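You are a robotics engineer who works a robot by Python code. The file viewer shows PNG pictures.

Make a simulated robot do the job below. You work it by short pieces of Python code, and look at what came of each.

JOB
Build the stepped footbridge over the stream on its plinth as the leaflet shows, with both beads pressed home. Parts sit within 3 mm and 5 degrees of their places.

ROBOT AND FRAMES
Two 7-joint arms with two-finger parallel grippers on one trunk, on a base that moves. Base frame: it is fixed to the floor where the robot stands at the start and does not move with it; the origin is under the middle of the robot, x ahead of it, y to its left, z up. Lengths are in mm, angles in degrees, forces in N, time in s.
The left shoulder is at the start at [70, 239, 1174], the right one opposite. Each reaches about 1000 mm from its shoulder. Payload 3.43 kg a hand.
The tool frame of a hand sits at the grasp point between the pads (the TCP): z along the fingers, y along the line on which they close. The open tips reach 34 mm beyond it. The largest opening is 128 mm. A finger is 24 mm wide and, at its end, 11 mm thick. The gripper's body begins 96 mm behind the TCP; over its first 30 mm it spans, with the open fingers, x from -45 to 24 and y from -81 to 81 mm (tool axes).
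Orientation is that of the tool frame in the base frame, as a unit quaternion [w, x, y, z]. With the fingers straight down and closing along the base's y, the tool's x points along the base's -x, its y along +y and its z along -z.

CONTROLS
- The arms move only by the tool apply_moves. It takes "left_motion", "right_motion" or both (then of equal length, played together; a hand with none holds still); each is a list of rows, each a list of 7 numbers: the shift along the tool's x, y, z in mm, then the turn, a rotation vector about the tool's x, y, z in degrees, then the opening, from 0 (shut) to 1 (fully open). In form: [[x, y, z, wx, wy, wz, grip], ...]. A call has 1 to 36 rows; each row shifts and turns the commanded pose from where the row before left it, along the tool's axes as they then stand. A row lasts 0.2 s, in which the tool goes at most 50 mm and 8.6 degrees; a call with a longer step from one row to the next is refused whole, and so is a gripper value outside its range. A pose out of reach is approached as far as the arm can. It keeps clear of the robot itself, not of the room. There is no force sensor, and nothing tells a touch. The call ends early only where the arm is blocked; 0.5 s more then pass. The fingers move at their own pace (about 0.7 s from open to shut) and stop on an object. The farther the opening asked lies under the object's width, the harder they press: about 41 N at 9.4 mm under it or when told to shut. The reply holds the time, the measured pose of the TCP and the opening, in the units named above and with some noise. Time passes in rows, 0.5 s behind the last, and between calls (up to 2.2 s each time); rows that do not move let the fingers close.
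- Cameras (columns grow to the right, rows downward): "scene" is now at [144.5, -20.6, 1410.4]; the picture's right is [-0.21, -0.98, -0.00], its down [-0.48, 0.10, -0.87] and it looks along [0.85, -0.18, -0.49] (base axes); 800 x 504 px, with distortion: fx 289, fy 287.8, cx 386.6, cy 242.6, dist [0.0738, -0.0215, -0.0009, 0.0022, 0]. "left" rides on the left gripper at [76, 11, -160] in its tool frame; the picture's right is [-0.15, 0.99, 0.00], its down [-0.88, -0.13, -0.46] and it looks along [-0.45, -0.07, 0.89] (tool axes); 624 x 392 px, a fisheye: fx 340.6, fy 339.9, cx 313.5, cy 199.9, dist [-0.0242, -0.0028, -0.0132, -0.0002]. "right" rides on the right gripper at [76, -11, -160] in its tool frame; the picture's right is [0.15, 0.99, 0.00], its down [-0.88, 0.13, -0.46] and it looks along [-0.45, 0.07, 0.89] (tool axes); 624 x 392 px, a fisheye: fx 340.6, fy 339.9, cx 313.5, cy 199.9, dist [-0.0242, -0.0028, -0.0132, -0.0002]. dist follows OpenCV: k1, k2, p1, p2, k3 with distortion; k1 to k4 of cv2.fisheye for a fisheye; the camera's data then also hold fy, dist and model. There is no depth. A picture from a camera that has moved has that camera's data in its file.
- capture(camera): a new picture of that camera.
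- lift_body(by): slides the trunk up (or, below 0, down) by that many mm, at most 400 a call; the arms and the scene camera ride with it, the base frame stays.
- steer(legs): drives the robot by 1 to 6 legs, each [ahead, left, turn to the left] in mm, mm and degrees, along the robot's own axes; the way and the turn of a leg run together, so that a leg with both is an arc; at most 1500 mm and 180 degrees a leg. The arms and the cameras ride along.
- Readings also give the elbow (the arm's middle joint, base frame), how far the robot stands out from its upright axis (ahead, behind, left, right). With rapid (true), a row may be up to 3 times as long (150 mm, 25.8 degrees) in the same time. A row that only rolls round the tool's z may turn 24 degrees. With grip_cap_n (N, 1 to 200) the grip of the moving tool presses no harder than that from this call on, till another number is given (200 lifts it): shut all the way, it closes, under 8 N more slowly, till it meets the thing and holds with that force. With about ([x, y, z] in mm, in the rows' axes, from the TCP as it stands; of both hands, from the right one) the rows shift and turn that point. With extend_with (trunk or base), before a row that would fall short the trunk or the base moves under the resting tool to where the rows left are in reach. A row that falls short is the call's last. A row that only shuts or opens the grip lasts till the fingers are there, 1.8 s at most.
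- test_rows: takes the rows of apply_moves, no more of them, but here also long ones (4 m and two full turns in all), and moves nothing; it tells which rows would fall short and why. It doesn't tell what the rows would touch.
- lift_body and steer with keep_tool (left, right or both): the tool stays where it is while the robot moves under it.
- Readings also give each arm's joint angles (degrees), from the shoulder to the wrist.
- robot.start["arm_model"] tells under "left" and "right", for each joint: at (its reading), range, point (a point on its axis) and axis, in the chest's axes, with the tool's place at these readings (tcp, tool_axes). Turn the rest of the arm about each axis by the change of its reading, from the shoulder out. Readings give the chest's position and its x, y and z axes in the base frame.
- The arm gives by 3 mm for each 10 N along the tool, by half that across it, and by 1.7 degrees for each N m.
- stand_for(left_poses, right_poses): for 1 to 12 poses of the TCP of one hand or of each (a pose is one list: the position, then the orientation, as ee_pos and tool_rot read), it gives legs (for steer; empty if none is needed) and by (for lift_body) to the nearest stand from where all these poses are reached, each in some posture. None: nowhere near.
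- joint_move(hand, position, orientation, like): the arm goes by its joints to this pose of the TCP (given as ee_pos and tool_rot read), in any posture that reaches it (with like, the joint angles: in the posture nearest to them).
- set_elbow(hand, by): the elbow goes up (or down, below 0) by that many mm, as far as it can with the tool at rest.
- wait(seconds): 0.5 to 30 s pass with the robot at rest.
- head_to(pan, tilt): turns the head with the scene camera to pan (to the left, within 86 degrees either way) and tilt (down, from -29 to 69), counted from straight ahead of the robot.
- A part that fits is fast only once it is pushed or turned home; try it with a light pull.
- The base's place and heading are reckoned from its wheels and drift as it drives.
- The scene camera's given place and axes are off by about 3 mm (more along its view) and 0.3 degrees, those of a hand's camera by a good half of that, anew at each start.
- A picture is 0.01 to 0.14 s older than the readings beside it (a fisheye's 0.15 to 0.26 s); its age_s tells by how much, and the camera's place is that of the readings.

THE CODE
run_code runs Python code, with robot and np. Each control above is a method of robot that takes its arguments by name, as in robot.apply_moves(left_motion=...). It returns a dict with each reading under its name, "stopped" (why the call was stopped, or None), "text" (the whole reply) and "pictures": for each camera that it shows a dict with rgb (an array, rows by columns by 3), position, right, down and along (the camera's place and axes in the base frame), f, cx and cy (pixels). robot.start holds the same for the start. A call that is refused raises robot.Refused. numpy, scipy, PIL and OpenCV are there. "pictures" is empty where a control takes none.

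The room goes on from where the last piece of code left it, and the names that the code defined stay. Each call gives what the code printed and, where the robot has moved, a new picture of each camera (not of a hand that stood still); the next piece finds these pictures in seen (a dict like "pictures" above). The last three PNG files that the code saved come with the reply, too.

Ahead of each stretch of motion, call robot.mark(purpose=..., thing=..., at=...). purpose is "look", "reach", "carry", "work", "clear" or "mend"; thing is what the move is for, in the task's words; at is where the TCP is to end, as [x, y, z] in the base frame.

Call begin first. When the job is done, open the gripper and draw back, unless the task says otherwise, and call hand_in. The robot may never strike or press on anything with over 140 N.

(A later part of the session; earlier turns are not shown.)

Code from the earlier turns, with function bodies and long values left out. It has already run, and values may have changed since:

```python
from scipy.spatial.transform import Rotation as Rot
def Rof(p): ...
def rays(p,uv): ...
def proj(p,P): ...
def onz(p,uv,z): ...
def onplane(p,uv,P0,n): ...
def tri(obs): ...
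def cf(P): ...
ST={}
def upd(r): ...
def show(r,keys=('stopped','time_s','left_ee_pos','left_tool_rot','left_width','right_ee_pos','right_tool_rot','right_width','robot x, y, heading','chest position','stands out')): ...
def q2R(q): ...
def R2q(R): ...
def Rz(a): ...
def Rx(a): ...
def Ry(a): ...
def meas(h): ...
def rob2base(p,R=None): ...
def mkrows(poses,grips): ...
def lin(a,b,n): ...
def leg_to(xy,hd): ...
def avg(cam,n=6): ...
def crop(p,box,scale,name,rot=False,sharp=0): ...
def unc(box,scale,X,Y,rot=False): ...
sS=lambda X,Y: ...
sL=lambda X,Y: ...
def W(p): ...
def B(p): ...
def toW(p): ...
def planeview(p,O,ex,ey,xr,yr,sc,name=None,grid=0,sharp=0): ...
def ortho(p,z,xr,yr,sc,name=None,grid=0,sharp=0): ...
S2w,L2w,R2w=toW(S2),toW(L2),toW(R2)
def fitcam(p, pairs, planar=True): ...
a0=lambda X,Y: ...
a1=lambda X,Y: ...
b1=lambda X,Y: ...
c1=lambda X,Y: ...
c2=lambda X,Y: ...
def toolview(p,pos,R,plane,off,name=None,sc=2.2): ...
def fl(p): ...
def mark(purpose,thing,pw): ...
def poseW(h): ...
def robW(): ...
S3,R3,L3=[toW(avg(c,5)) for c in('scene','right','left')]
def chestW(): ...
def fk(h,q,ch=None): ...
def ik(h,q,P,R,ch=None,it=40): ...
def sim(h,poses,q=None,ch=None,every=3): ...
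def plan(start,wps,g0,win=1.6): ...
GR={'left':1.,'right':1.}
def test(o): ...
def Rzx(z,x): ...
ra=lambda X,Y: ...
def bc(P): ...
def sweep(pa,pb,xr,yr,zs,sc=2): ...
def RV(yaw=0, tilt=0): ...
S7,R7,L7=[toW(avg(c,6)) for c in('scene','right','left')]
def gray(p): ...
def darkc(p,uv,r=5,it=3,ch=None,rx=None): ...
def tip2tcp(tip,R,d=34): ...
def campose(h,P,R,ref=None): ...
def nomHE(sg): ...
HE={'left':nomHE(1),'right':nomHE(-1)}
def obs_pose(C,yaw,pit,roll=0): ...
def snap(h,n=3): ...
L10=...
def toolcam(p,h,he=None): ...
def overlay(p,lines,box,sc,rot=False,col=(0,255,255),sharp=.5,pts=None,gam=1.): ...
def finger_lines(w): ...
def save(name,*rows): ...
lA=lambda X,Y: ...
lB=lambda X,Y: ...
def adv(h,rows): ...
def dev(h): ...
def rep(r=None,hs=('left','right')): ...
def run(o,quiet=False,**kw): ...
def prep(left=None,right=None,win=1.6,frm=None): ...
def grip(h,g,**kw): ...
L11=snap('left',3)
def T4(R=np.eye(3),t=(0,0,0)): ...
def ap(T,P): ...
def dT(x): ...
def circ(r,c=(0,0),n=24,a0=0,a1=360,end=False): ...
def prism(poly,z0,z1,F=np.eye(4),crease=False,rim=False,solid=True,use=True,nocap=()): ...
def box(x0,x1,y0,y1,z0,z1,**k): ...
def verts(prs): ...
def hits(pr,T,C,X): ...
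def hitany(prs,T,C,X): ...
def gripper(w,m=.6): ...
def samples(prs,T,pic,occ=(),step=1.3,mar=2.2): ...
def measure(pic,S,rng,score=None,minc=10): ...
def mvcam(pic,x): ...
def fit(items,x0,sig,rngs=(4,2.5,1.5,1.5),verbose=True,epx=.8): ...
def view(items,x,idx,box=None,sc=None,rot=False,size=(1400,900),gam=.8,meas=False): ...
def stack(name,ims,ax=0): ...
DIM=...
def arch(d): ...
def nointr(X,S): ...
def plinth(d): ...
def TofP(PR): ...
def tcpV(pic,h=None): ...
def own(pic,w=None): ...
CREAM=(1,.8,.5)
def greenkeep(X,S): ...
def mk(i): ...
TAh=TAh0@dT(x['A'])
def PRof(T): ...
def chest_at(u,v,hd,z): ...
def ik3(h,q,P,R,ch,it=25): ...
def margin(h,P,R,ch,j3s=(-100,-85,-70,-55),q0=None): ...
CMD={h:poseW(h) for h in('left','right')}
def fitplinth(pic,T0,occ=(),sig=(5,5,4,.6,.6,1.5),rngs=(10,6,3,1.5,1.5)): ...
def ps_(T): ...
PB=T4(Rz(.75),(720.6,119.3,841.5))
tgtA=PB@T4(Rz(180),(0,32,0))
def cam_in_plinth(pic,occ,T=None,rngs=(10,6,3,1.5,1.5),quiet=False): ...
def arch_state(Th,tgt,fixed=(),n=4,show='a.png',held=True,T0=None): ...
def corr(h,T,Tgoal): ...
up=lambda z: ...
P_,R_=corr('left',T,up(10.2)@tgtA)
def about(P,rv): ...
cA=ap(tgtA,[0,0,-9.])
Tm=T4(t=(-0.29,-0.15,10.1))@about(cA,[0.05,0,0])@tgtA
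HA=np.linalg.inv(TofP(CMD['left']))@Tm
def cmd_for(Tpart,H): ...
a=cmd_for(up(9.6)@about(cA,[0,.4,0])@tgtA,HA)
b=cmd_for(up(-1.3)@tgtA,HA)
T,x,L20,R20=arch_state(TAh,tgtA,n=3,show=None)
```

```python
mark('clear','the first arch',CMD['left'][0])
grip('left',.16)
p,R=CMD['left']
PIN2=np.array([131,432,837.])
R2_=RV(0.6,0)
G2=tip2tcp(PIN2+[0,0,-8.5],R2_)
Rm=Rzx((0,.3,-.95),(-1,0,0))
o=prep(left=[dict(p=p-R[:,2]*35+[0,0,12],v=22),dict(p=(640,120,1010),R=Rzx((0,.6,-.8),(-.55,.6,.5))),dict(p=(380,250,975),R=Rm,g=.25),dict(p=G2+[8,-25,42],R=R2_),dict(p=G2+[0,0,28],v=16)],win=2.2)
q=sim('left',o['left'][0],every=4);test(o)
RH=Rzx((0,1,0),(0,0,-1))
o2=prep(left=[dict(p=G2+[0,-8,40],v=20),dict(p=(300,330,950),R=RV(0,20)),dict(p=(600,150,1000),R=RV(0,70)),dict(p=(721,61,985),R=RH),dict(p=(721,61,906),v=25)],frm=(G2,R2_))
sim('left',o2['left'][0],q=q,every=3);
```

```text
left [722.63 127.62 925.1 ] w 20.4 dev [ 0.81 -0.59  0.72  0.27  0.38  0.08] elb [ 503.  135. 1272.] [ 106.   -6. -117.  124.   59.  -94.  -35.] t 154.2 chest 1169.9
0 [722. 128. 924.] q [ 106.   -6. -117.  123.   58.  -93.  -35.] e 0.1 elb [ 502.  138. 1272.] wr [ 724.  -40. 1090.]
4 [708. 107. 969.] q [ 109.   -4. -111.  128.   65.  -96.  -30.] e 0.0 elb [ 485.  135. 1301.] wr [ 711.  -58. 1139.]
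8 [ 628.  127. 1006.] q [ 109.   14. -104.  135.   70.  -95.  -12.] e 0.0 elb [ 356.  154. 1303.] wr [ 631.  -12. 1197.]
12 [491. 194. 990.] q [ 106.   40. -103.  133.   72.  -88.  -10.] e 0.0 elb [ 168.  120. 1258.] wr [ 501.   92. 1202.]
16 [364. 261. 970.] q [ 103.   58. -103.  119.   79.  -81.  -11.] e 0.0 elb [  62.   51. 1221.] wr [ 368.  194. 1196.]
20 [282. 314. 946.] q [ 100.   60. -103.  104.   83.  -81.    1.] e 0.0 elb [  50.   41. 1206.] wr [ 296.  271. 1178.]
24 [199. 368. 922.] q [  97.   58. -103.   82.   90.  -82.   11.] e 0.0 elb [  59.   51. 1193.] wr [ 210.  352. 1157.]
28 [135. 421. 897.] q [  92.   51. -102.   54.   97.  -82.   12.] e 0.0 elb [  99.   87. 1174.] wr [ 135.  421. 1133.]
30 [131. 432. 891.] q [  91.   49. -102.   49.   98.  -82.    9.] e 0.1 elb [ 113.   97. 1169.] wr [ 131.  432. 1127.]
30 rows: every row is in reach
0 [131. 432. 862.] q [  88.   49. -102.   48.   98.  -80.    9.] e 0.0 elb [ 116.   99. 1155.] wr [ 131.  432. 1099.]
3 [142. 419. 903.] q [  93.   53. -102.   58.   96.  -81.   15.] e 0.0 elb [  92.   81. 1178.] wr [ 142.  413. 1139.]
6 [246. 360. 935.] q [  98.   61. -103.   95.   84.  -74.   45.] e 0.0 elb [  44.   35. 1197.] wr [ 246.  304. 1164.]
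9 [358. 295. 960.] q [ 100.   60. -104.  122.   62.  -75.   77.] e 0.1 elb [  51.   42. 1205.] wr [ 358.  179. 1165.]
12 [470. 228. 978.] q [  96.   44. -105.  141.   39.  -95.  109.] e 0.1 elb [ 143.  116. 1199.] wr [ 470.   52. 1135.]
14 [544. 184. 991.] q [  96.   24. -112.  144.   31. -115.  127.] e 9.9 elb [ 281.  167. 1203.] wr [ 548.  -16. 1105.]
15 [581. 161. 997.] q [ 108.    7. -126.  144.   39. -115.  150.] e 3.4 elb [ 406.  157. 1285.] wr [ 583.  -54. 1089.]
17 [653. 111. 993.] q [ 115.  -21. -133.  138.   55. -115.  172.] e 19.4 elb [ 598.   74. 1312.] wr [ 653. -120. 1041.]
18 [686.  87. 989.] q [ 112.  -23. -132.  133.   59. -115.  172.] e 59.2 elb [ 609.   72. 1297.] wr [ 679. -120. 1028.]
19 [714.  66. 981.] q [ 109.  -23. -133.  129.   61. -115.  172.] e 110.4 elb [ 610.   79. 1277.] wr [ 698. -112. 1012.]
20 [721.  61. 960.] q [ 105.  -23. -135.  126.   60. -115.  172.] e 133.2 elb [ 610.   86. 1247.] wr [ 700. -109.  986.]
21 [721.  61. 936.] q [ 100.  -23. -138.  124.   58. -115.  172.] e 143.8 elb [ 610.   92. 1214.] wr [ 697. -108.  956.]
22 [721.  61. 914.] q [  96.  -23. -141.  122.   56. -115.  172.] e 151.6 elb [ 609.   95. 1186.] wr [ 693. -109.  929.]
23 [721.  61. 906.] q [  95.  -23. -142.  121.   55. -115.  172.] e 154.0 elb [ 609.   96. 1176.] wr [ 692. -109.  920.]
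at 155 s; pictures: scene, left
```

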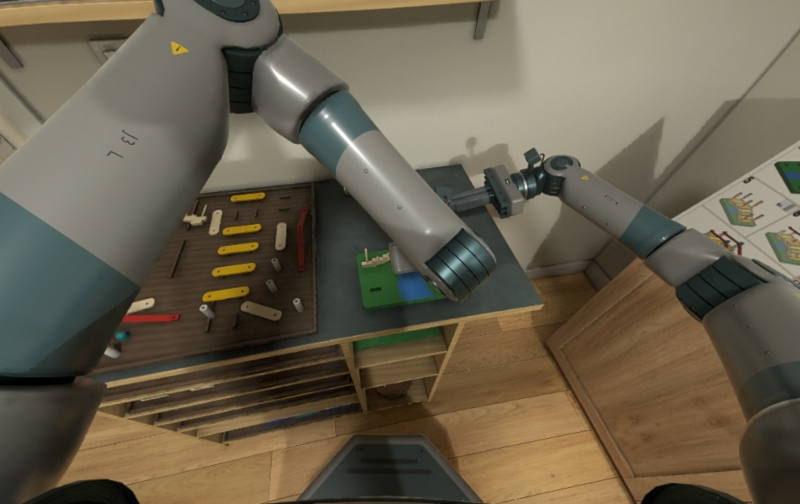

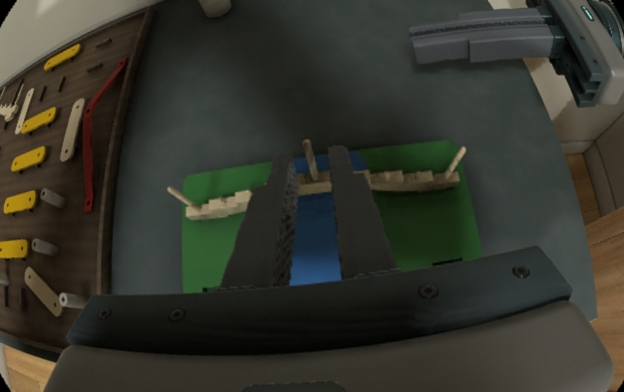

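```python
mark('reach','the second arch',G2+[0,0,28])
r=run(o)
L21,R21=snap('left',3),snap('right',4)
def fit_free_arch(pics,T0,sig=(4,4,2,.6,.6,2),rngs=(9,5,2.5,1.5,1.5)):
    its=[(lambda x,p=p:(p,arch(DIM),T0@dT(x['A']),[own(p)],dict(score=CREAM,keep=nointr))) for p in pics]
    x=fit(its,dict(A=np.zeros(6)),dict(A=sig),rngs=rngs);return T0@dT(x['A']),its,x
T2,its,x=fit_free_arch([L21],T4(Rz(.6)@Rx(-90),(131,367,838)));print(ps_(T2),x['sd'],tcpV(L21)[0],L21['he'])
stack('a.png',[view(its,x,[0],rot=True,size=(1500,700))]);
```

```text
left [131.68 432.47 893.3 ] w 31.1 dev [ 0.68  0.47  2.8  -0.16 -0.01 -0.09] elb [ 106.   90. 1173.] [  91.   50. -102.   51.   98.  -82.   10.] t 162.2 chest 1171.9
  edges [(901, 0.09, 0.29)]
[132.18 365.63 840.97 -90.08  -0.13  -0.08] {'A': array([0.05, 0.14, 0.04, 0.22, 0.03, 0.09])} [131.55 431.46 892.99] [  77.14   11.72 -159.58   -0.08   -0.18    0.11]
at 164 s; pictures: scene, left, a.png
```

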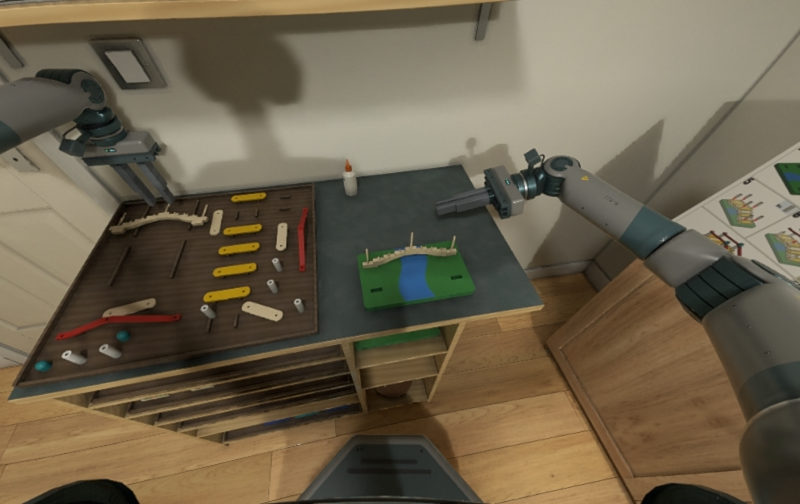

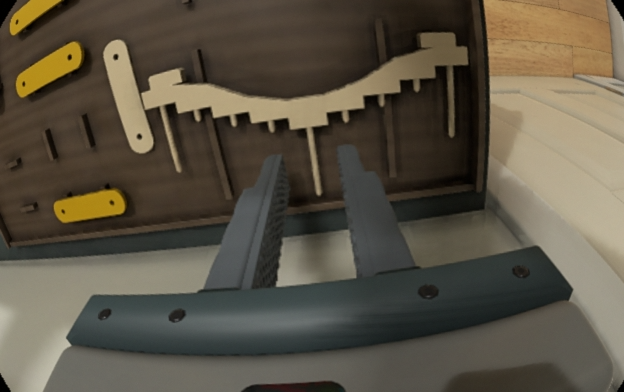

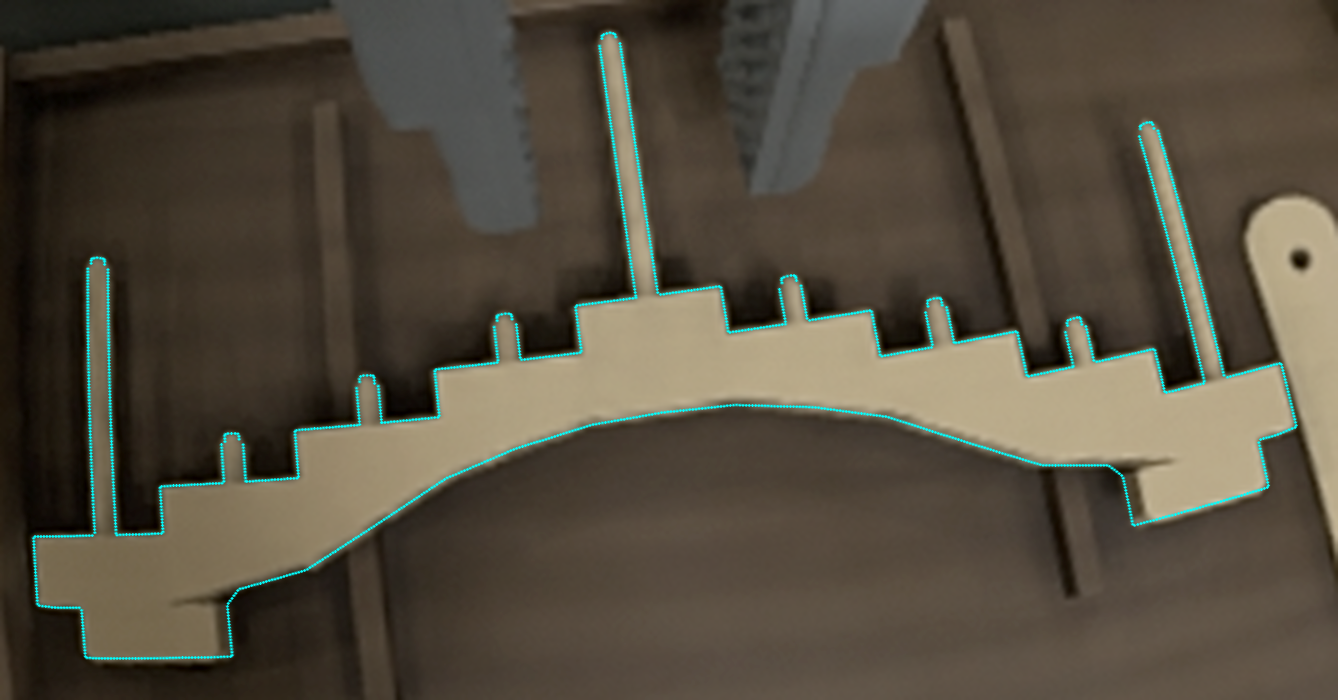

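```python
def fingers(w,x):
    L=[]
    for s_ in(-1,1):
        a,b=sorted((s_*(w/2+x['dl']),s_*(w/2+11)));L.append(box(-x['hx'],x['hx'],a,b,-60,34))
    return L
L2w.update(w=128.);L3.update(w=128.)
FP=[L7,L2w,L3,L10,L21,L11]
def mkf(p):
    w=p['w']
    keep=lambda X,S:(np.abs(X[:,1])<w/2+7)&((X[:,0]<0)|(X[:,2]>33))
    return lambda x:(mvcam(toolcam(p,'left'),x['c']),fingers(w,x),np.eye(4),[],dict(keep=keep,minc=8))
its=[mkf(p) for p in FP]
x=fit(its,dict(c=np.zeros(6),dl=.8,hx=11.7),dict(c=[1.5,1.5,1.5,.2,.2,.2],dl=.5,hx=.5),rngs=(3,2,1.5))
print(x['c'],x['dl'],x['hx'],x['sd'])
stack('a.png',[view(its,x,[i],box=(170,120,480,280),size=(1400,520),gam=.6) for i in(0,2,4)]);xF=x
```

```text
edges [(139, -0.02, 0.17), (147, 0.0, 0.25), (160, 0.0, 0.25), (182, -0.13, 0.43), (118, 0.14, 0.47), (90, 0.06, 0.4)]
[-0.36  0.82 -0.82 -0.07 -0.15  0.34] 0.5186069754003599 11.134950396299686 {'c': array([0.13, 0.04, 0.18, 0.05, 0.1 , 0.05]), 'dl': array([0.04]), 'hx': array([0.13])}
at 164 s; pictures: a.png
```

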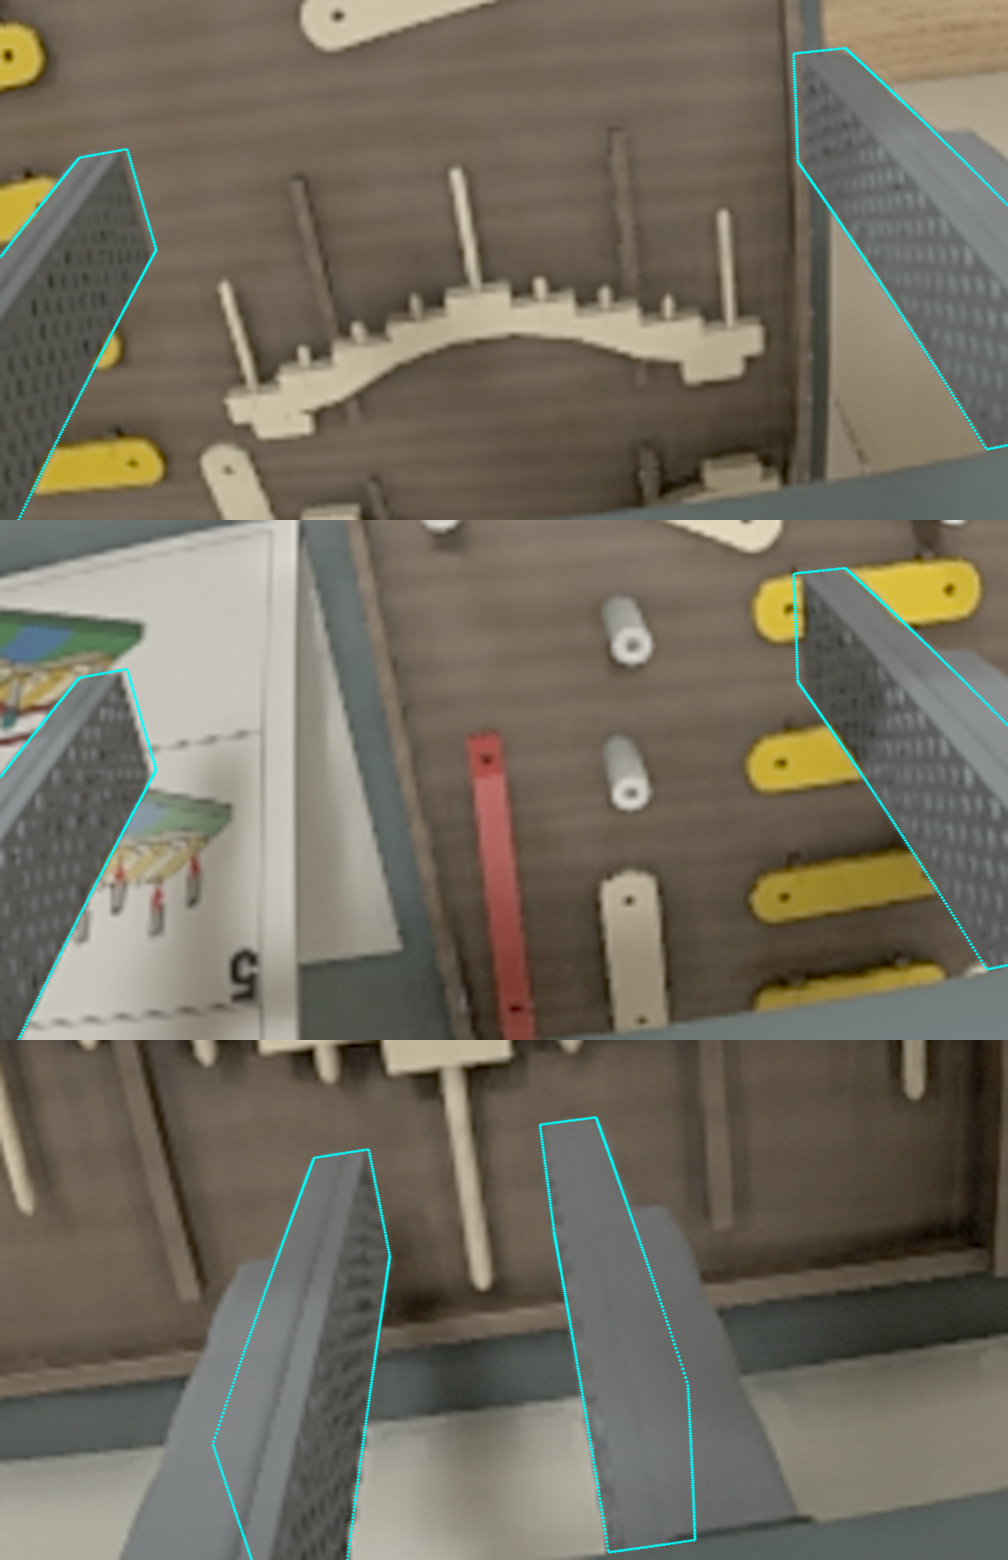

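```python
HEn=dict(HE);c=mvcam(toolcam(L7,'left'),xF['c']);HE['left']=(c['position'],Rof(c));print(HE['left'][0])
def goalcmd(pic,P,R,h='left'): return PRof(T4(R,P)@np.linalg.inv(TofP(tcpV(pic)))@TofP(CMD[h]))
pin=ap(T2,[0,0,44+25]);print(pin)
g=goalcmd(L21,tip2tcp(pin+[0,0,-8.3],RV(0,0)),RV(0,0));print(g[0]-CMD['left'][0])
mark('reach','the second arch',g[0])
r=run(prep(left=[dict(p=g[0],R=g[1],g=.13,v=10)]))
grip('left',0)
L22=snap('left',2)
G2,R2_=CMD['left']
LAY=np.array([139,232,G2[2]-1.])
for sg in(1,-1):
    o=prep(left=[dict(p=G2+[0,-4,22],v=12),dict(p=G2+[8,-70,58],R=Rz(sg*12)@R2_,v=30),dict(p=(145,270,925),R=Rz(sg*120)@R2_),dict(p=LAY+[0,0,48],R=Rz(sg*180.3)@R2_),dict(p=LAY+[0,0,12],v=18)],win=2)
    sim('left',o['left'][0],every=6)
    if test(o):break
```

```text
[  75.98   12.11 -160.63]
[132.28 434.63 840.87]
[ -0.11   3.56 -25.59]
left [131.98 434.12 865.8 ] w 16.7 dev [ 1.09 -1.44  0.89  0.13  0.07  0.02] elb [ 111.   93. 1160.] [  89.   49. -101.   49.   97.  -80.    9.] t 166.9 chest 1171.9
left [131.95 434.32 865.6 ] w 2.3 dev [ 1.06 -1.24  0.69  0.13  0.07  0.02] elb [ 115.   93. 1156.] [  89.   49. -101.   49.   97.  -80.    9.] t 167.6 chest 1171.9
0 [131. 436. 865.] q [  88.   48. -101.   47.   97.  -80.    8.] e 0.1 elb [ 115.  101. 1155.] wr [ 132.  434. 1101.]
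6 [139. 364. 922.] q [  96.   61. -103.   74.   95.  -84.   38.] e 0.0 elb [  44.   40. 1190.] wr [ 140.  363. 1158.]
12 [142. 321. 924.] q [  98.   66. -104.   84.   94.  -84.   90.] e 0.1 elb [  17.    9. 1192.] wr [ 143.  321. 1160.]
18 [144. 279. 925.] q [ 100.   71. -104.   94.   93.  -85.  142.] e 0.1 elb [  -5.  -22. 1191.] wr [ 145.  280. 1161.]
22 [143. 256. 920.] q [ 129.   67. -145.   98.  102.  -70.  172.] e 6.2 elb [   2.  -30. 1266.] wr [ 143.  258. 1156.]
23 [142. 252. 919.] q [ 131.   67. -147.   99.  103.  -69.  172.] e 46.5 elb [   2.  -32. 1271.] wr [ 142.  256. 1161.]
24 [141. 247. 917.] q [ 131.   67. -147.   99.  103.  -69.  172.] e 90.4 elb [  -0.  -35. 1271.] wr [ 142.  253. 1165.]
25 [141. 242. 915.] q [ 132.   68. -147.  100.  103.  -69.  172.] e 134.8 elb [  -3.  -39. 1271.] wr [ 142.  249. 1169.]
26 [140. 237. 914.] q [ 133.   68. -147.  101.  102.  -69.  172.] e 177.0 elb [  -5.  -43. 1270.] wr [ 141.  245. 1172.]
27 [139. 233. 907.] q [ 133.   69. -147.  101.  102.  -68.  172.] e 208.9 elb [  -7.  -45. 1267.] wr [ 141.  243. 1168.]
28 [139. 232. 893.] q [ 131.   69. -147.  101.  101.  -66.  172.] e 219.0 elb [  -7.  -42. 1262.] wr [ 140.  242. 1154.]
29 [139. 232. 881.] q [ 129.   69. -147.  101.  100.  -65.  172.] e 218.9 elb [  -5.  -39. 1258.] wr [ 139.  243. 1141.]
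30 [139. 232. 876.] q [ 129.   69. -147.  100.  100.  -64.  172.] e 218.9 elb [  -5.  -37. 1257.] wr [ 139.  243. 1136.]
30 rows: every row is in reach
at 169 s; pictures: scene, left
```

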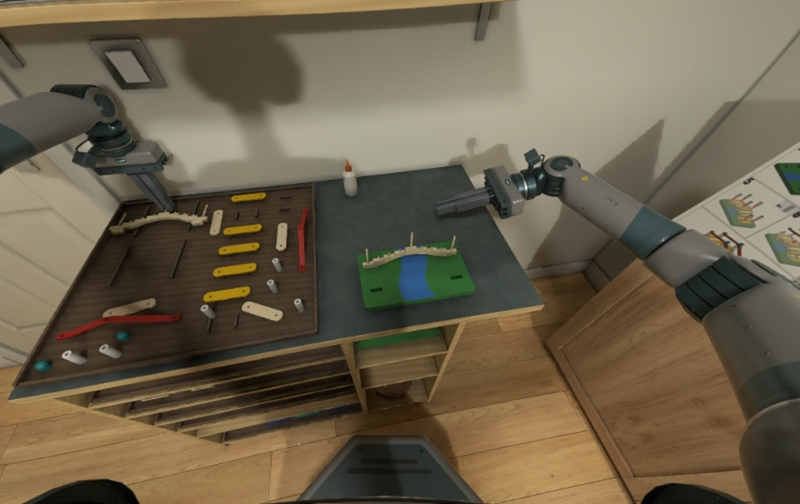

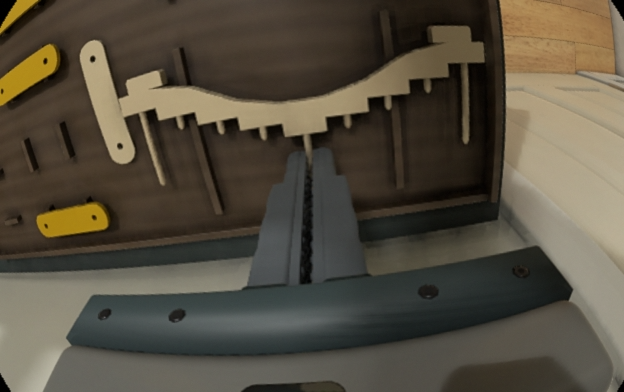

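```python
sg=-1
o=prep(left=[dict(p=G2+[0,-4,22],v=12),dict(p=G2+[8,-70,52],R=Rz(sg*12)@R2_,v=30),dict(p=(145,270,918),R=Rz(sg*120)@R2_),dict(p=LAY+[0,0,46],R=Rz(-179.6)@R2_),dict(p=LAY+[0,0,10],v=18)],win=2)
q=sim('left',o['left'][0],every=6)
mark('carry','the second arch',LAY)
if test(o):
    r=run(o);L23=snap('left',3)
    Th2=np.linalg.inv(TofP(tcpV(L21)))  # placeholder
    Tg,its,x=fit_free_arch([L22],T2,rngs=(5,2.5,1.5));Th2=np.linalg.inv(TofP(tcpV(L22)))@Tg
    Tn,its,x=fit_free_arch([L23],TofP(tcpV(L23))@Th2,rngs=(4,2.5,1.5));print(ps_(Tn),x['A'])
    ortho(L23,836,(20,280),(170,400),4,'a.png',20,.5)
```

```text
0 [131. 436. 865.] q [  88.   48. -101.   47.   97.  -80.    8.] e 0.1 elb [ 115.  101. 1155.] wr [ 132.  434. 1101.]
6 [139. 363. 916.] q [  95.   61. -102.   74.   94.  -84.    6.] e 0.0 elb [  43.   40. 1186.] wr [ 139.  362. 1152.]
12 [142. 321. 917.] q [  96.   67. -101.   85.   93.  -84.  -35.] e 0.1 elb [  15.    7. 1185.] wr [ 141.  319. 1153.]
18 [144. 279. 918.] q [  97.   72. -101.   94.   92.  -85.  -78.] e 0.1 elb [  -6.  -24. 1183.] wr [ 143.  278. 1154.]
24 [141. 247. 913.] q [  96.   75. -101.  100.   91.  -85. -123.] e 0.1 elb [ -21.  -49. 1180.] wr [ 140.  247. 1149.]
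30 [139. 232. 874.] q [  93.   77. -103.  102.   89.  -80. -145.] e 0.0 elb [ -25.  -57. 1170.] wr [ 138.  233. 1110.]
30 rows: every row is in reach
left [140.09 230.99 875.4 ] w 2.3 dev [ 1.09 -1.01  1.49 -0.05 -0.14  0.1 ] elb [ -26.  -63. 1174.] [  90.   78. -100.  102.   88.  -80. -145.] t 175.9 chest 1175.7
  edges [(899, 0.09, 0.35)]
  edges [(871, -0.01, 0.29)]
[ 137.97  300.16  849.39  -90.04    0.09 -179.36] [-0.03  0.02  0.02 -0.08 -0.07  0.05]
at 177 s; pictures: scene, left, a.png
```

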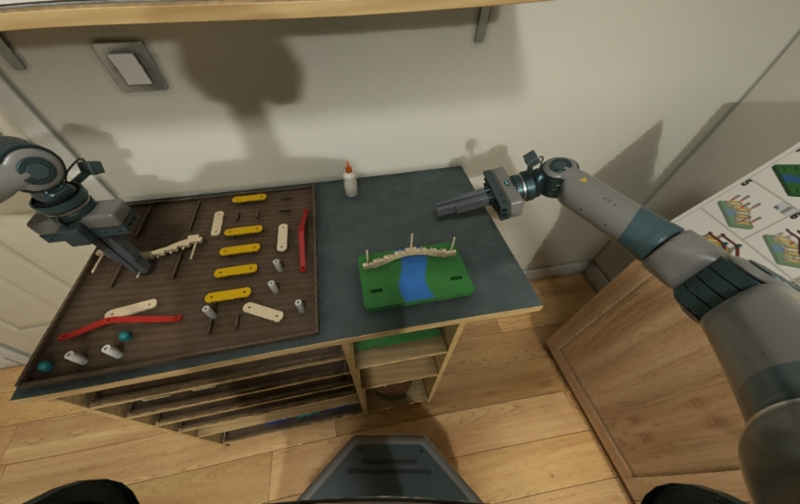

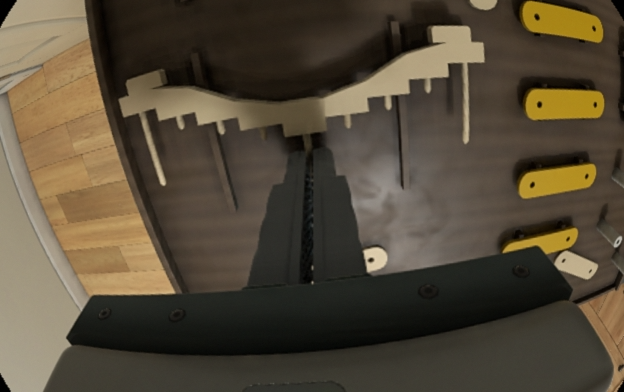

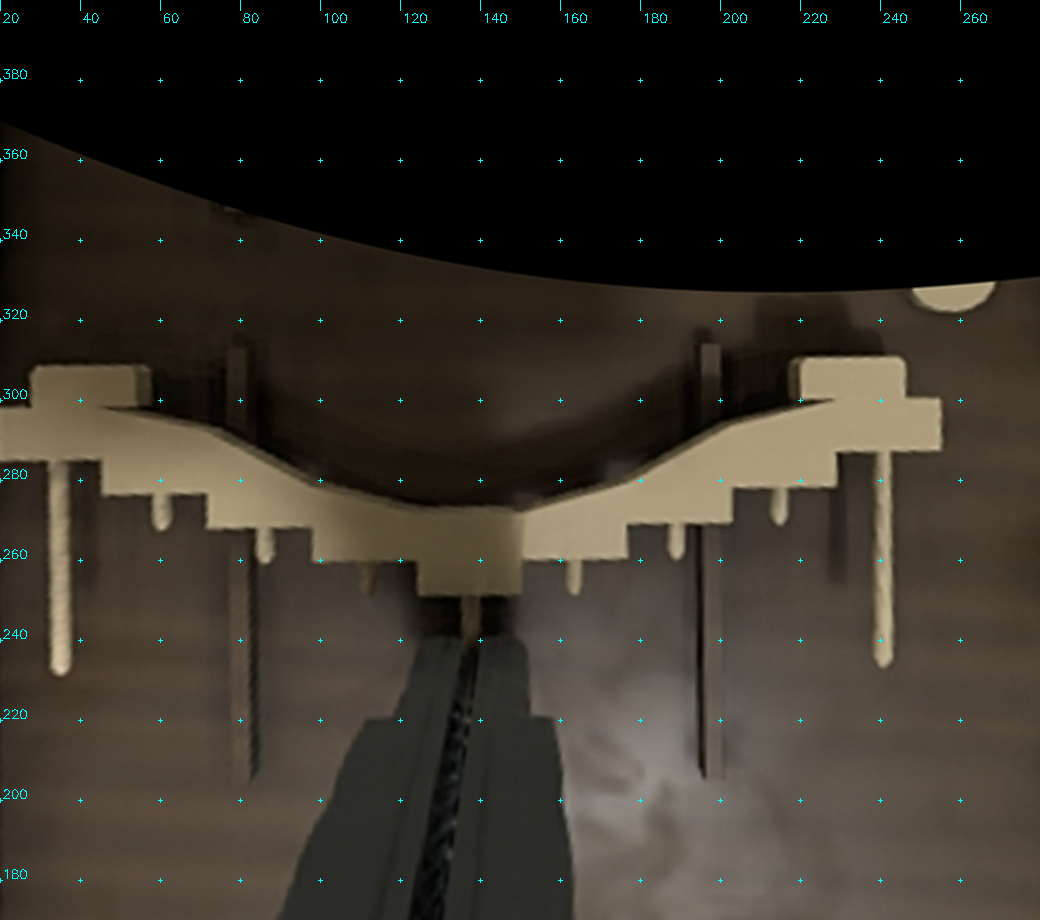

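```python
p,R=CMD['left']
mark('carry','the second arch',p+[0,0,-10])
r=run(prep(left=[dict(p=p+[0,0,-10],v=5)],win=1))
grip('left',.11)
L24=snap('left',2)
Tn,its,x=fit_free_arch([L24],up(-10)@Tn,rngs=(5,2.5,1.5));print(ps_(Tn),tcpV(L24)[0])
pin=ap(Tn,[0,0,44+26]);yaw=ps_(Tn)[5]+180
Rv0=tcpV(L24)[1];K0=tcpV(L24)[0]+Rv0@[-12,0,34];K1=pin+[0,0,-8.3]
R45=RV(yaw,45)@Rz(180);wps=[]
for t in np.linspace(0,1,7)[1:]:
    Rt=Rv0@Rot.from_rotvec(t*Rot.from_matrix(Rv0.T@R45).as_rotvec()).as_matrix()
    g=goalcmd(L24,K0+(K1-K0)*t+[0,0,1.5*np.sin(np.pi*t)]-Rt@[-12,0,34],Rt);wps.append(dict(p=g[0],R=g[1],w=7.5))
o=prep(left=wps,win=1.2);sim('left',o['left'][0]);print(K0,K1)
mark('reach','the second arch',g[0])
if test(o):
    r=run(o);L25=snap('left',2)
    Tn2,its,x=fit_free_arch([L25],Tn,rngs=(5,2.5,1.5));print(ps_(Tn2))
    Th=np.linalg.inv(TofP(tcpV(L25)))@Tn2;print('corner in arch frame',ap(np.linalg.inv(Th),[-12,0,34]))
    stack('a.png',[view(its,x,[0])])
```

```text
left [139.15 231.28 864.9 ] w 2.3 dev [ 0.15 -0.72  0.99  0.04 -0.22  0.19] elb [ -25.  -68. 1169.] [  89.   77. -100.  102.   88.  -79. -145.] t 178.3 chest 1175.8
left [139.72 231.55 865.4 ] w 14.5 dev [ 0.72 -0.45  1.49  0.04 -0.22  0.19] elb [ -25.  -63. 1169.] [  89.   77. -100.  102.   88.  -79. -144.] t 179.1 chest 1175.7
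  edges [(1003, -0.04, 0.32)]
[ 137.64  299.19  839.9   -89.96   -0.03 -179.34] [138.34 230.29 863.72]
0 [139. 232. 864.] q [  89.   76. -101.  101.   88.  -79. -145.] e 0.1 elb [ -24.  -56. 1167.] wr [ 138.  233. 1100.]
3 [139. 226. 868.] q [  88.   84. -101.  114.   73.  -67. -136.] e 0.0 elb [ -48. -110. 1166.] wr [ 139.  162. 1095.]
6 [139. 218. 868.] q [  83.   92. -104.  126.   45.  -51. -119.] e 0.1 elb [ -64. -167. 1165.] wr [ 141.   80. 1059.]
8 [139. 215. 866.] q [  81.   94. -108.  129.   25.  -46. -105.] e 0.0 elb [ -67. -183. 1164.] wr [ 142.   48. 1033.]
[138.68 218.24 829.74] [138.44 229.2  831.64]
8 rows: every row is in reach
left [139.49 214.6  866.4 ] w 14.5 dev [ 0.19 -0.12  0.89  0.11  0.06  0.01] elb [ -67. -185. 1168.] [  79.   95. -106.  130.   25.  -46. -105.] t 182.2 chest 1175.7
  edges [(761, 0.03, 0.26)]
[ 138.11  298.24  839.86  -90.11   -0.04 -179.3 ]
corner in arch frame [-0.37  5.78 68.56]
at 183 s; pictures: scene, left, a.png
```

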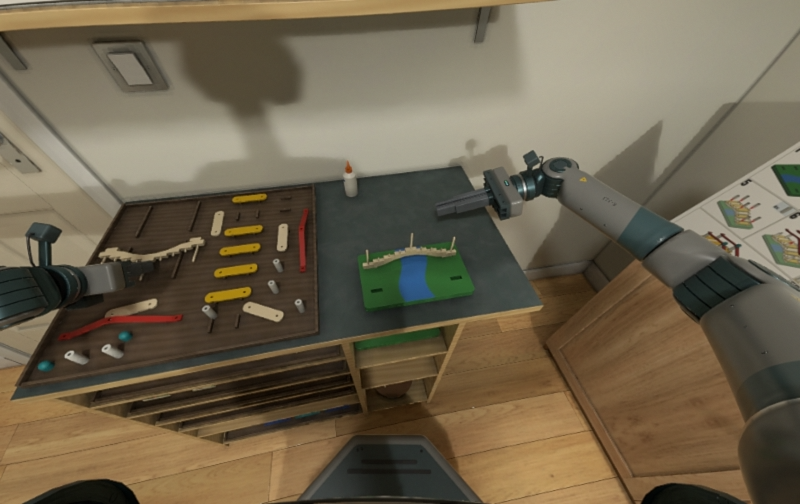

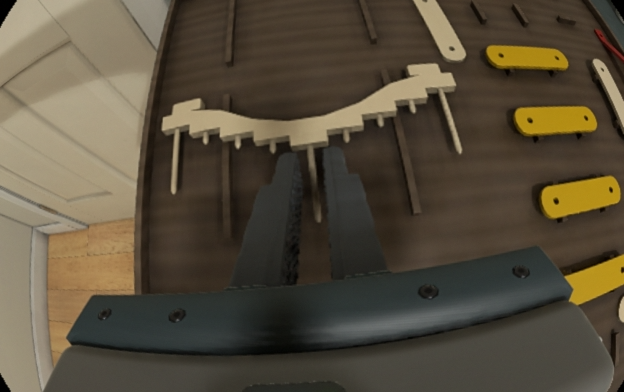

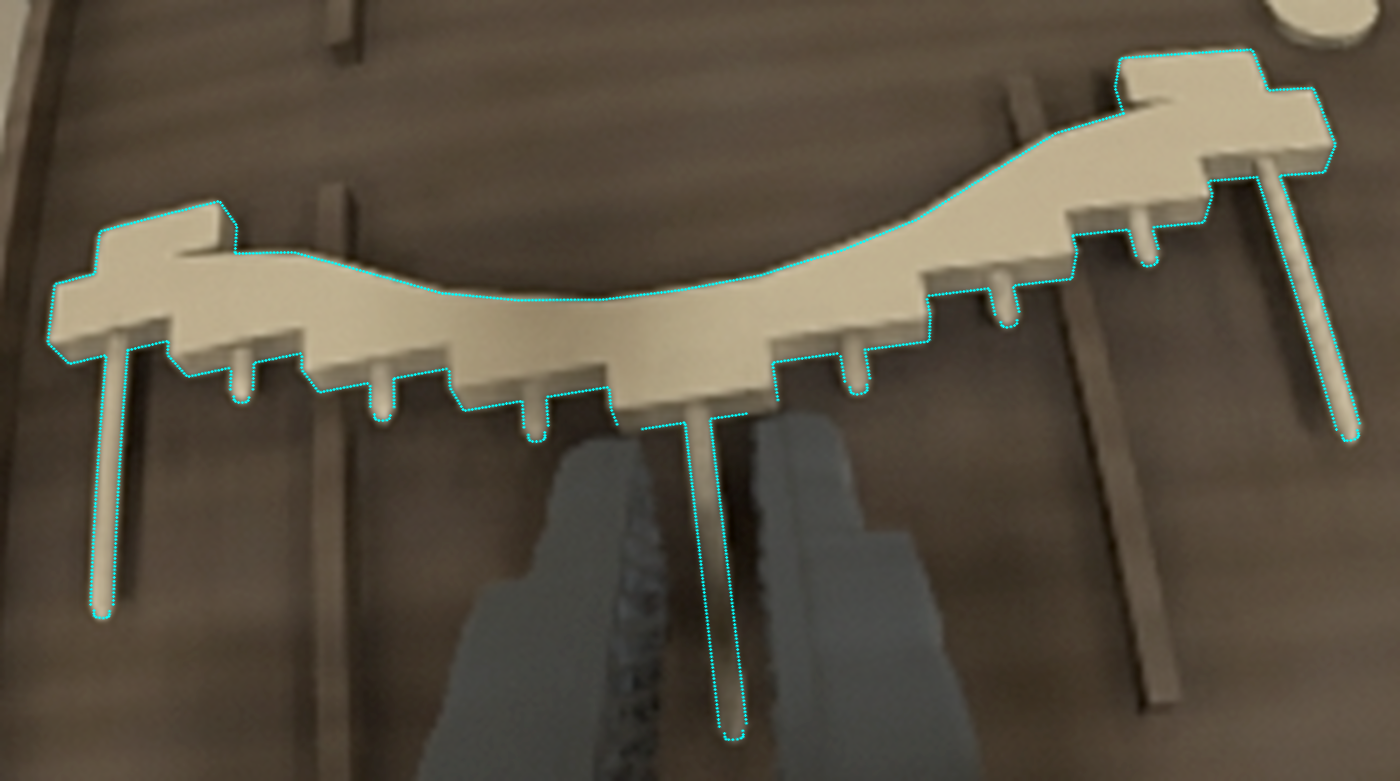

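```python
p,R=CMD['left']
r=run(prep(left=[dict(p=p+[0,0,-2.5],v=3)],win=.5),quiet=True)
grip('left',0)
L26=snap('left',3)
Tn3,its,x=fit_free_arch([L26],Tn2,rngs=(5,2.5,1.5));TAh2=np.linalg.inv(TofP(tcpV(L26)))@Tn3;print(ps_(Tn3),ap(np.linalg.inv(TAh2),[-12,0,34]))
from scipy.spatial import cKDTree
def cloud(prs,T=np.eye(4),st=5):
    out=[]
    for p in prs:
        A=p['poly'];Bq=np.roll(A,-1,0)
        e=np.vstack([np.linspace(a,b,max(1,int(np.linalg.norm(b-a)/st)),endpoint=False) for a,b in zip(A,Bq)])
        if len(A)>=10 and np.ptp(A[:,0])<15: e=A[::4]
        zs=np.linspace(p['z0'],p['z1'],max(2,int((p['z1']-p['z0'])/st)+1))
        out.append(ap(T@p['F'],np.vstack([np.c_[e,np.full(len(e),z)] for z in zs])))
    return np.vstack(out)
def handcloud(w,sg=1):
    return cloud(gripper(w,0)+[box(58,104,sg*11-22,sg*11+22,-190,-150)],st=7)
def cyl(r,z0,z1,c=(0,0)): return prism(circ(r,c,20),z0,z1)
OB={'bottle':cloud([cyl(18,825,935,(620,432))]),'shelf':cloud([box(-20,990,286,300,1260,1285)],st=15),
    'shelfU':np.array([[a,b,1260] for a in range(-20,990,15) for b in range(286,510,15)]),
    'wall':np.array([[a,503,z] for a in range(0,1000,15) for z in range(825,1260,15)]),
    'obs':ap(TofP(CMD['right']),handcloud(3,-1)),'plinth':np.vstack([cloud(plinth(DIM)[:1],PB),ap(PB,[[a,b,0] for a in range(-115,116,6) for b in range(-66,67,6)])]),'archB':cloud(arch(DIM),tgtA,3)}
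def clear(o,part=None,skip=(),h='left',tail=0):
    ps,rows=o[h];dense=[];ws=[];g=GR[h]
    for a,b,rw in zip(ps[:-1],ps[1:],rows):
        l=lin(a,b,4);dense+=l[1:];ws+=[128*max(g,rw[6])]*4;g=rw[6]
    if tail: dense=dense[:-4*tail]
    names=[k for k in OB if k not in skip];tr={k:cKDTree(OB[k]) for k in names};best={k:(1e9,0,'') for k in names};zmin=1e9;hc={}
    for i,((P,R),w) in enumerate(zip(dense,ws)):
        w=max(int(w),ST[h+'_width'] if part is not None else 0)
        if w not in hc: hc[w]=handcloud(w)
        for nm,c in(('hand',hc[w]),('part',part)):
            if c is None: continue
            X=c@R.T+P;zmin=min(zmin,X[:,2].min())
            for k in names:
                d=tr[k].query(X,distance_upper_bound=45)[0].min()
                if d<best[k][0]:best[k]=(round(d,1),i//4,nm)
    print('  clear',{k:(float(v[0]),v[1],v[2]) for k,v in best.items() if v[0]<45},'zmin %.0f'%zmin)
    return min(v[0] for v in best.values())
tgtB=PB@T4(t=(0,-32,0))
dV=TofP(CMD['left'])@np.linalg.inv(TofP(tcpV(L26)))
Ph,Rh_=PRof(T4(t=(1,-.5,9+9))@tgtB@np.linalg.inv(TAh2));print(Ph)
p,R0_=CMD['left']
o=prep(left=[dict(p=p+[0,0,20],v=12),dict(p=(190,245,975),R=R0_@Rz(-18),v=40),dict(p=(400,262,1025),R=R0_@Rz(-85)),dict(p=(560,190,1040),R=R0_@Rz(-140)),dict(p=(670,85,1020),R=Rh_),dict(p=Ph+[-4,0,30],v=35),dict(p=Ph,v=14)],win=2)
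sim('left',o['left'][0],every=4);clear(o,cloud(arch(DIM),TAh2,4));test(o)
```

```text
left [140.74 213.44 864.4 ] w 2.3 dev [ 1.44 -1.28  1.39 -0.12  0.12  0.04] elb [ -66. -186. 1168.] [  79.   95. -107.  129.   25.  -46. -104.] t 187.2 chest 1175.7
  edges [(644, 0.02, 0.25)]
[ 137.72  297.87  839.99  -90.25   -0.03 -179.35] [ 0.16  8.26 68.84]
[722.24  62.46 943.74]
0 [139. 215. 863.] q [  79.   94. -107.  128.   25.  -46. -104.] e 0.1 elb [ -67. -182. 1165.] wr [ 142.   48. 1030.]
4 [161. 228. 923.] q [  84.   93. -100.  132.   37.  -54. -104.] e 0.0 elb [ -66. -175. 1168.] wr [ 164.   62. 1091.]
8 [248. 250. 989.] q [ 90.  81. -94. 136.  45. -71. -70.] e 0.0 elb [ -40.  -90. 1172.] wr [ 250.   83. 1156.]
12 [ 345.  258. 1012.] q [ 89.  66. -89. 138.  46. -85. -29.] e 0.0 elb [  19.   10. 1174.] wr [ 347.   91. 1179.]
16 [ 438.  245. 1029.] q [ 87.  50. -83. 138.  48. -99.  10.] e 0.0 elb [ 104.   91. 1166.] wr [ 441.   78. 1196.]
20 [ 529.  204. 1037.] q [  88.   33.  -82.  138.   51. -112.   53.] e 0.0 elb [ 214.  148. 1165.] wr [ 531.   38. 1204.]
24 [ 616.  137. 1030.] q [  96.   16.  -92.  138.   59. -115.  106.] e 0.1 elb [ 345.  170. 1220.] wr [ 617.  -30. 1197.]
28 [701.  70. 990.] q [  97.   -3.  -99.  132.   62. -115.  141.] e 0.0 elb [ 482.  151. 1225.] wr [ 702.  -97. 1156.]
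32 [722.  62. 944.] q [  92.   -7. -104.  128.   57. -115.  142.] e 0.0 elb [ 508.  145. 1185.] wr [ 723. -105. 1110.]
  clear {'plinth': (9.0, 31, 'part'), 'archB': (12.3, 24, 'part')} zmin 831
32 rows: every row is in reach
at 189 s; pictures: scene, left
```

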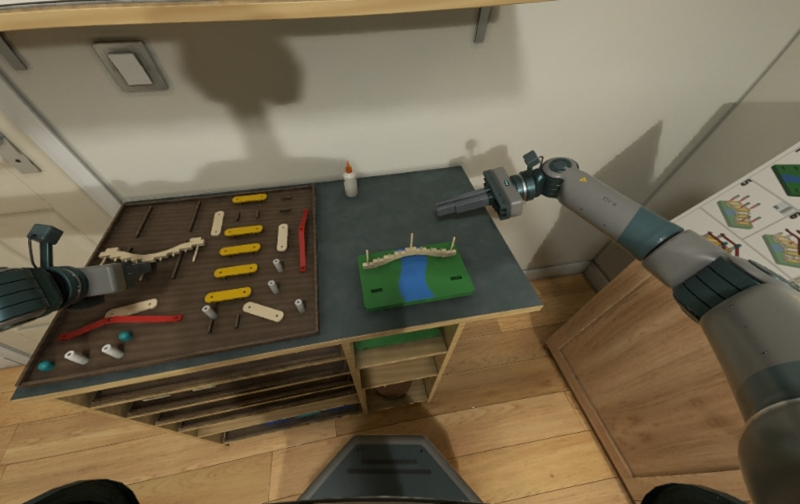

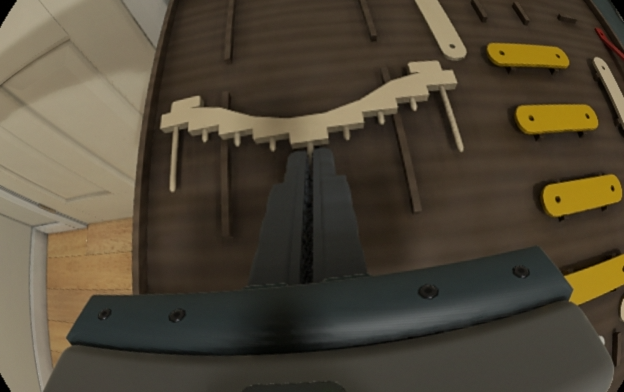

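```python
o=prep(left=[dict(p=p+[0,0,20],v=12),dict(p=(190,245,975),R=R0_@Rz(-20),v=40),dict(p=(390,265,1030),R=R0_@Rz(-100)),dict(p=(540,205,1050),R=R0_@Rz(-160)),dict(p=(665,85,1045),R=Rh_),dict(p=Ph+[-4,0,34],v=35),dict(p=Ph,v=14)],win=2)
sim('left',o['left'][0],every=6);c=clear(o,cloud(arch(DIM),TAh2,4),skip=('plinth',))
mark('carry','the second arch',Ph)
if c>24 and test(o):
    r=run(o)
    T,x,L27,R27=arch_state(TAh2,tgtB,fixed=[tgtA],n=4,show=None)
    stack('a.png',[crop(L27,(120,0,520,200),3.6,None,True,.4),crop(R27,(20,30,280,260),4,None,False,.4)])
```

```text
0 [139. 215. 863.] q [  79.   94. -107.  128.   25.  -46. -104.] e 0.1 elb [ -67. -182. 1165.] wr [ 142.   48. 1030.]
6 [201. 246. 976.] q [ 89.  88. -95. 134.  45. -64. -88.] e 0.0 elb [ -56. -136. 1171.] wr [ 203.   79. 1144.]
12 [ 320.  258. 1011.] q [ 90.  70. -89. 137.  46. -82. -27.] e 0.0 elb [   2.  -14. 1174.] wr [ 323.   92. 1178.]
18 [ 440.  245. 1037.] q [  87.   50.  -80.  138.   49. -101.   31.] e 0.0 elb [ 107.   92. 1164.] wr [ 442.   79. 1204.]
24 [ 570.  176. 1049.] q [  93.   25.  -85.  138.   56. -115.   97.] e 0.0 elb [ 272.  164. 1197.] wr [ 572.    9. 1216.]
30 [717.  63. 973.] q [  96.   -6. -101.  129.   61. -115.  142.] e 0.0 elb [ 502.  145. 1211.] wr [ 718. -104. 1139.]
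33 [722.  62. 944.] q [  92.   -7. -104.  128.   57. -115.  142.] e 0.0 elb [ 508.  145. 1185.] wr [ 723. -105. 1110.]
  clear {'archB': (11.5, 25, 'part')} zmin 831
at 189 s; pictures: none, as the robot has not moved
```

```python
o=prep(left=[dict(p=p+[0,0,20],v=12),dict(p=(190,245,975),R=R0_@Rz(-20),v=40),dict(p=(390,265,1035),R=R0_@Rz(-100)),dict(p=(540,205,1068),R=R0_@Rz(-165)),dict(p=(655,90,1070),R=Rh_),dict(p=Ph+[-6,0,50],v=35),dict(p=Ph,v=16)],win=2)
sim('left',o['left'][0],every=6);c=clear(o,cloud(arch(DIM),TAh2,4),skip=('plinth',))
mark('carry','the second arch',Ph)
if c>24 and test(o):
    r=run(o)
    T,x,L27,R27=arch_state(TAh2,tgtB,fixed=[tgtA],n=4,show=None)
    stack('a.png',[crop(L27,(120,0,520,200),3.6,None,True,.4),crop(R27,(20,30,280,260),4,None,False,.4)])
```

```text
0 [139. 215. 863.] q [  79.   94. -107.  128.   25.  -46. -104.] e 0.1 elb [ -67. -182. 1165.] wr [ 142.   48. 1030.]
6 [199. 245. 975.] q [ 89.  88. -95. 134.  45. -64. -89.] e 0.0 elb [ -57. -138. 1171.] wr [ 201.   79. 1143.]
12 [ 316.  258. 1013.] q [ 90.  70. -89. 137.  47. -82. -30.] e 0.0 elb [  -1.  -18. 1175.] wr [ 319.   91. 1180.]
18 [ 430.  249. 1044.] q [ 88.  51. -80. 137.  50. -99.  27.] e 0.0 elb [  97.   86. 1170.] wr [ 433.   82. 1211.]
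24 [ 542.  200. 1067.] q [  91.   31.  -80.  137.   56. -114.   88.] e 0.0 elb [ 231.  154. 1190.] wr [ 544.   33. 1234.]
30 [ 700.   70. 1013.] q [ 100.   -3.  -96.  132.   65. -115.  140.] e 0.0 elb [ 479.  149. 1245.] wr [ 701.  -98. 1179.]
35 [722.  62. 944.] q [  92.   -7. -104.  128.   57. -115.  142.] e 0.0 elb [ 508.  145. 1185.] wr [ 723. -105. 1110.]
  clear {'archB': (34.9, 26, 'part')} zmin 831
35 rows: every row is in reach
left [722.59  60.71 945.4 ] w 2.2 dev [ 0.34 -1.75  1.66 -0.07  0.12 -0.11] elb [ 538.  121. 1280.] [ 106.  -11. -112.  129.   64. -101.  152.] t 198.5 chest 1177.5
  edges [(545, 0.01, 0.34), (357, 0.01, 0.23), (365, 0.05, 0.32), (217, 0.07, 0.43)]
cl [-3.68  0.03 -2.58  0.98  0.01 -0.12] cr [ 0.36  0.2  -1.2  -0.05 -0.27 -0.01] A [-0.14  0.12 -0.12  0.18  0.15 -0.02] sd [0.09 0.15 0.11 0.22 0.1  0.14]
 tenon at u 633 offset [-0.88  0.16 16.77]
 tenon at u 809 offset [-0.88 -0.33 16.51]
 angles [ 0.96  0.08 -0.16]
at 201 s; pictures: scene, left, a.png
```

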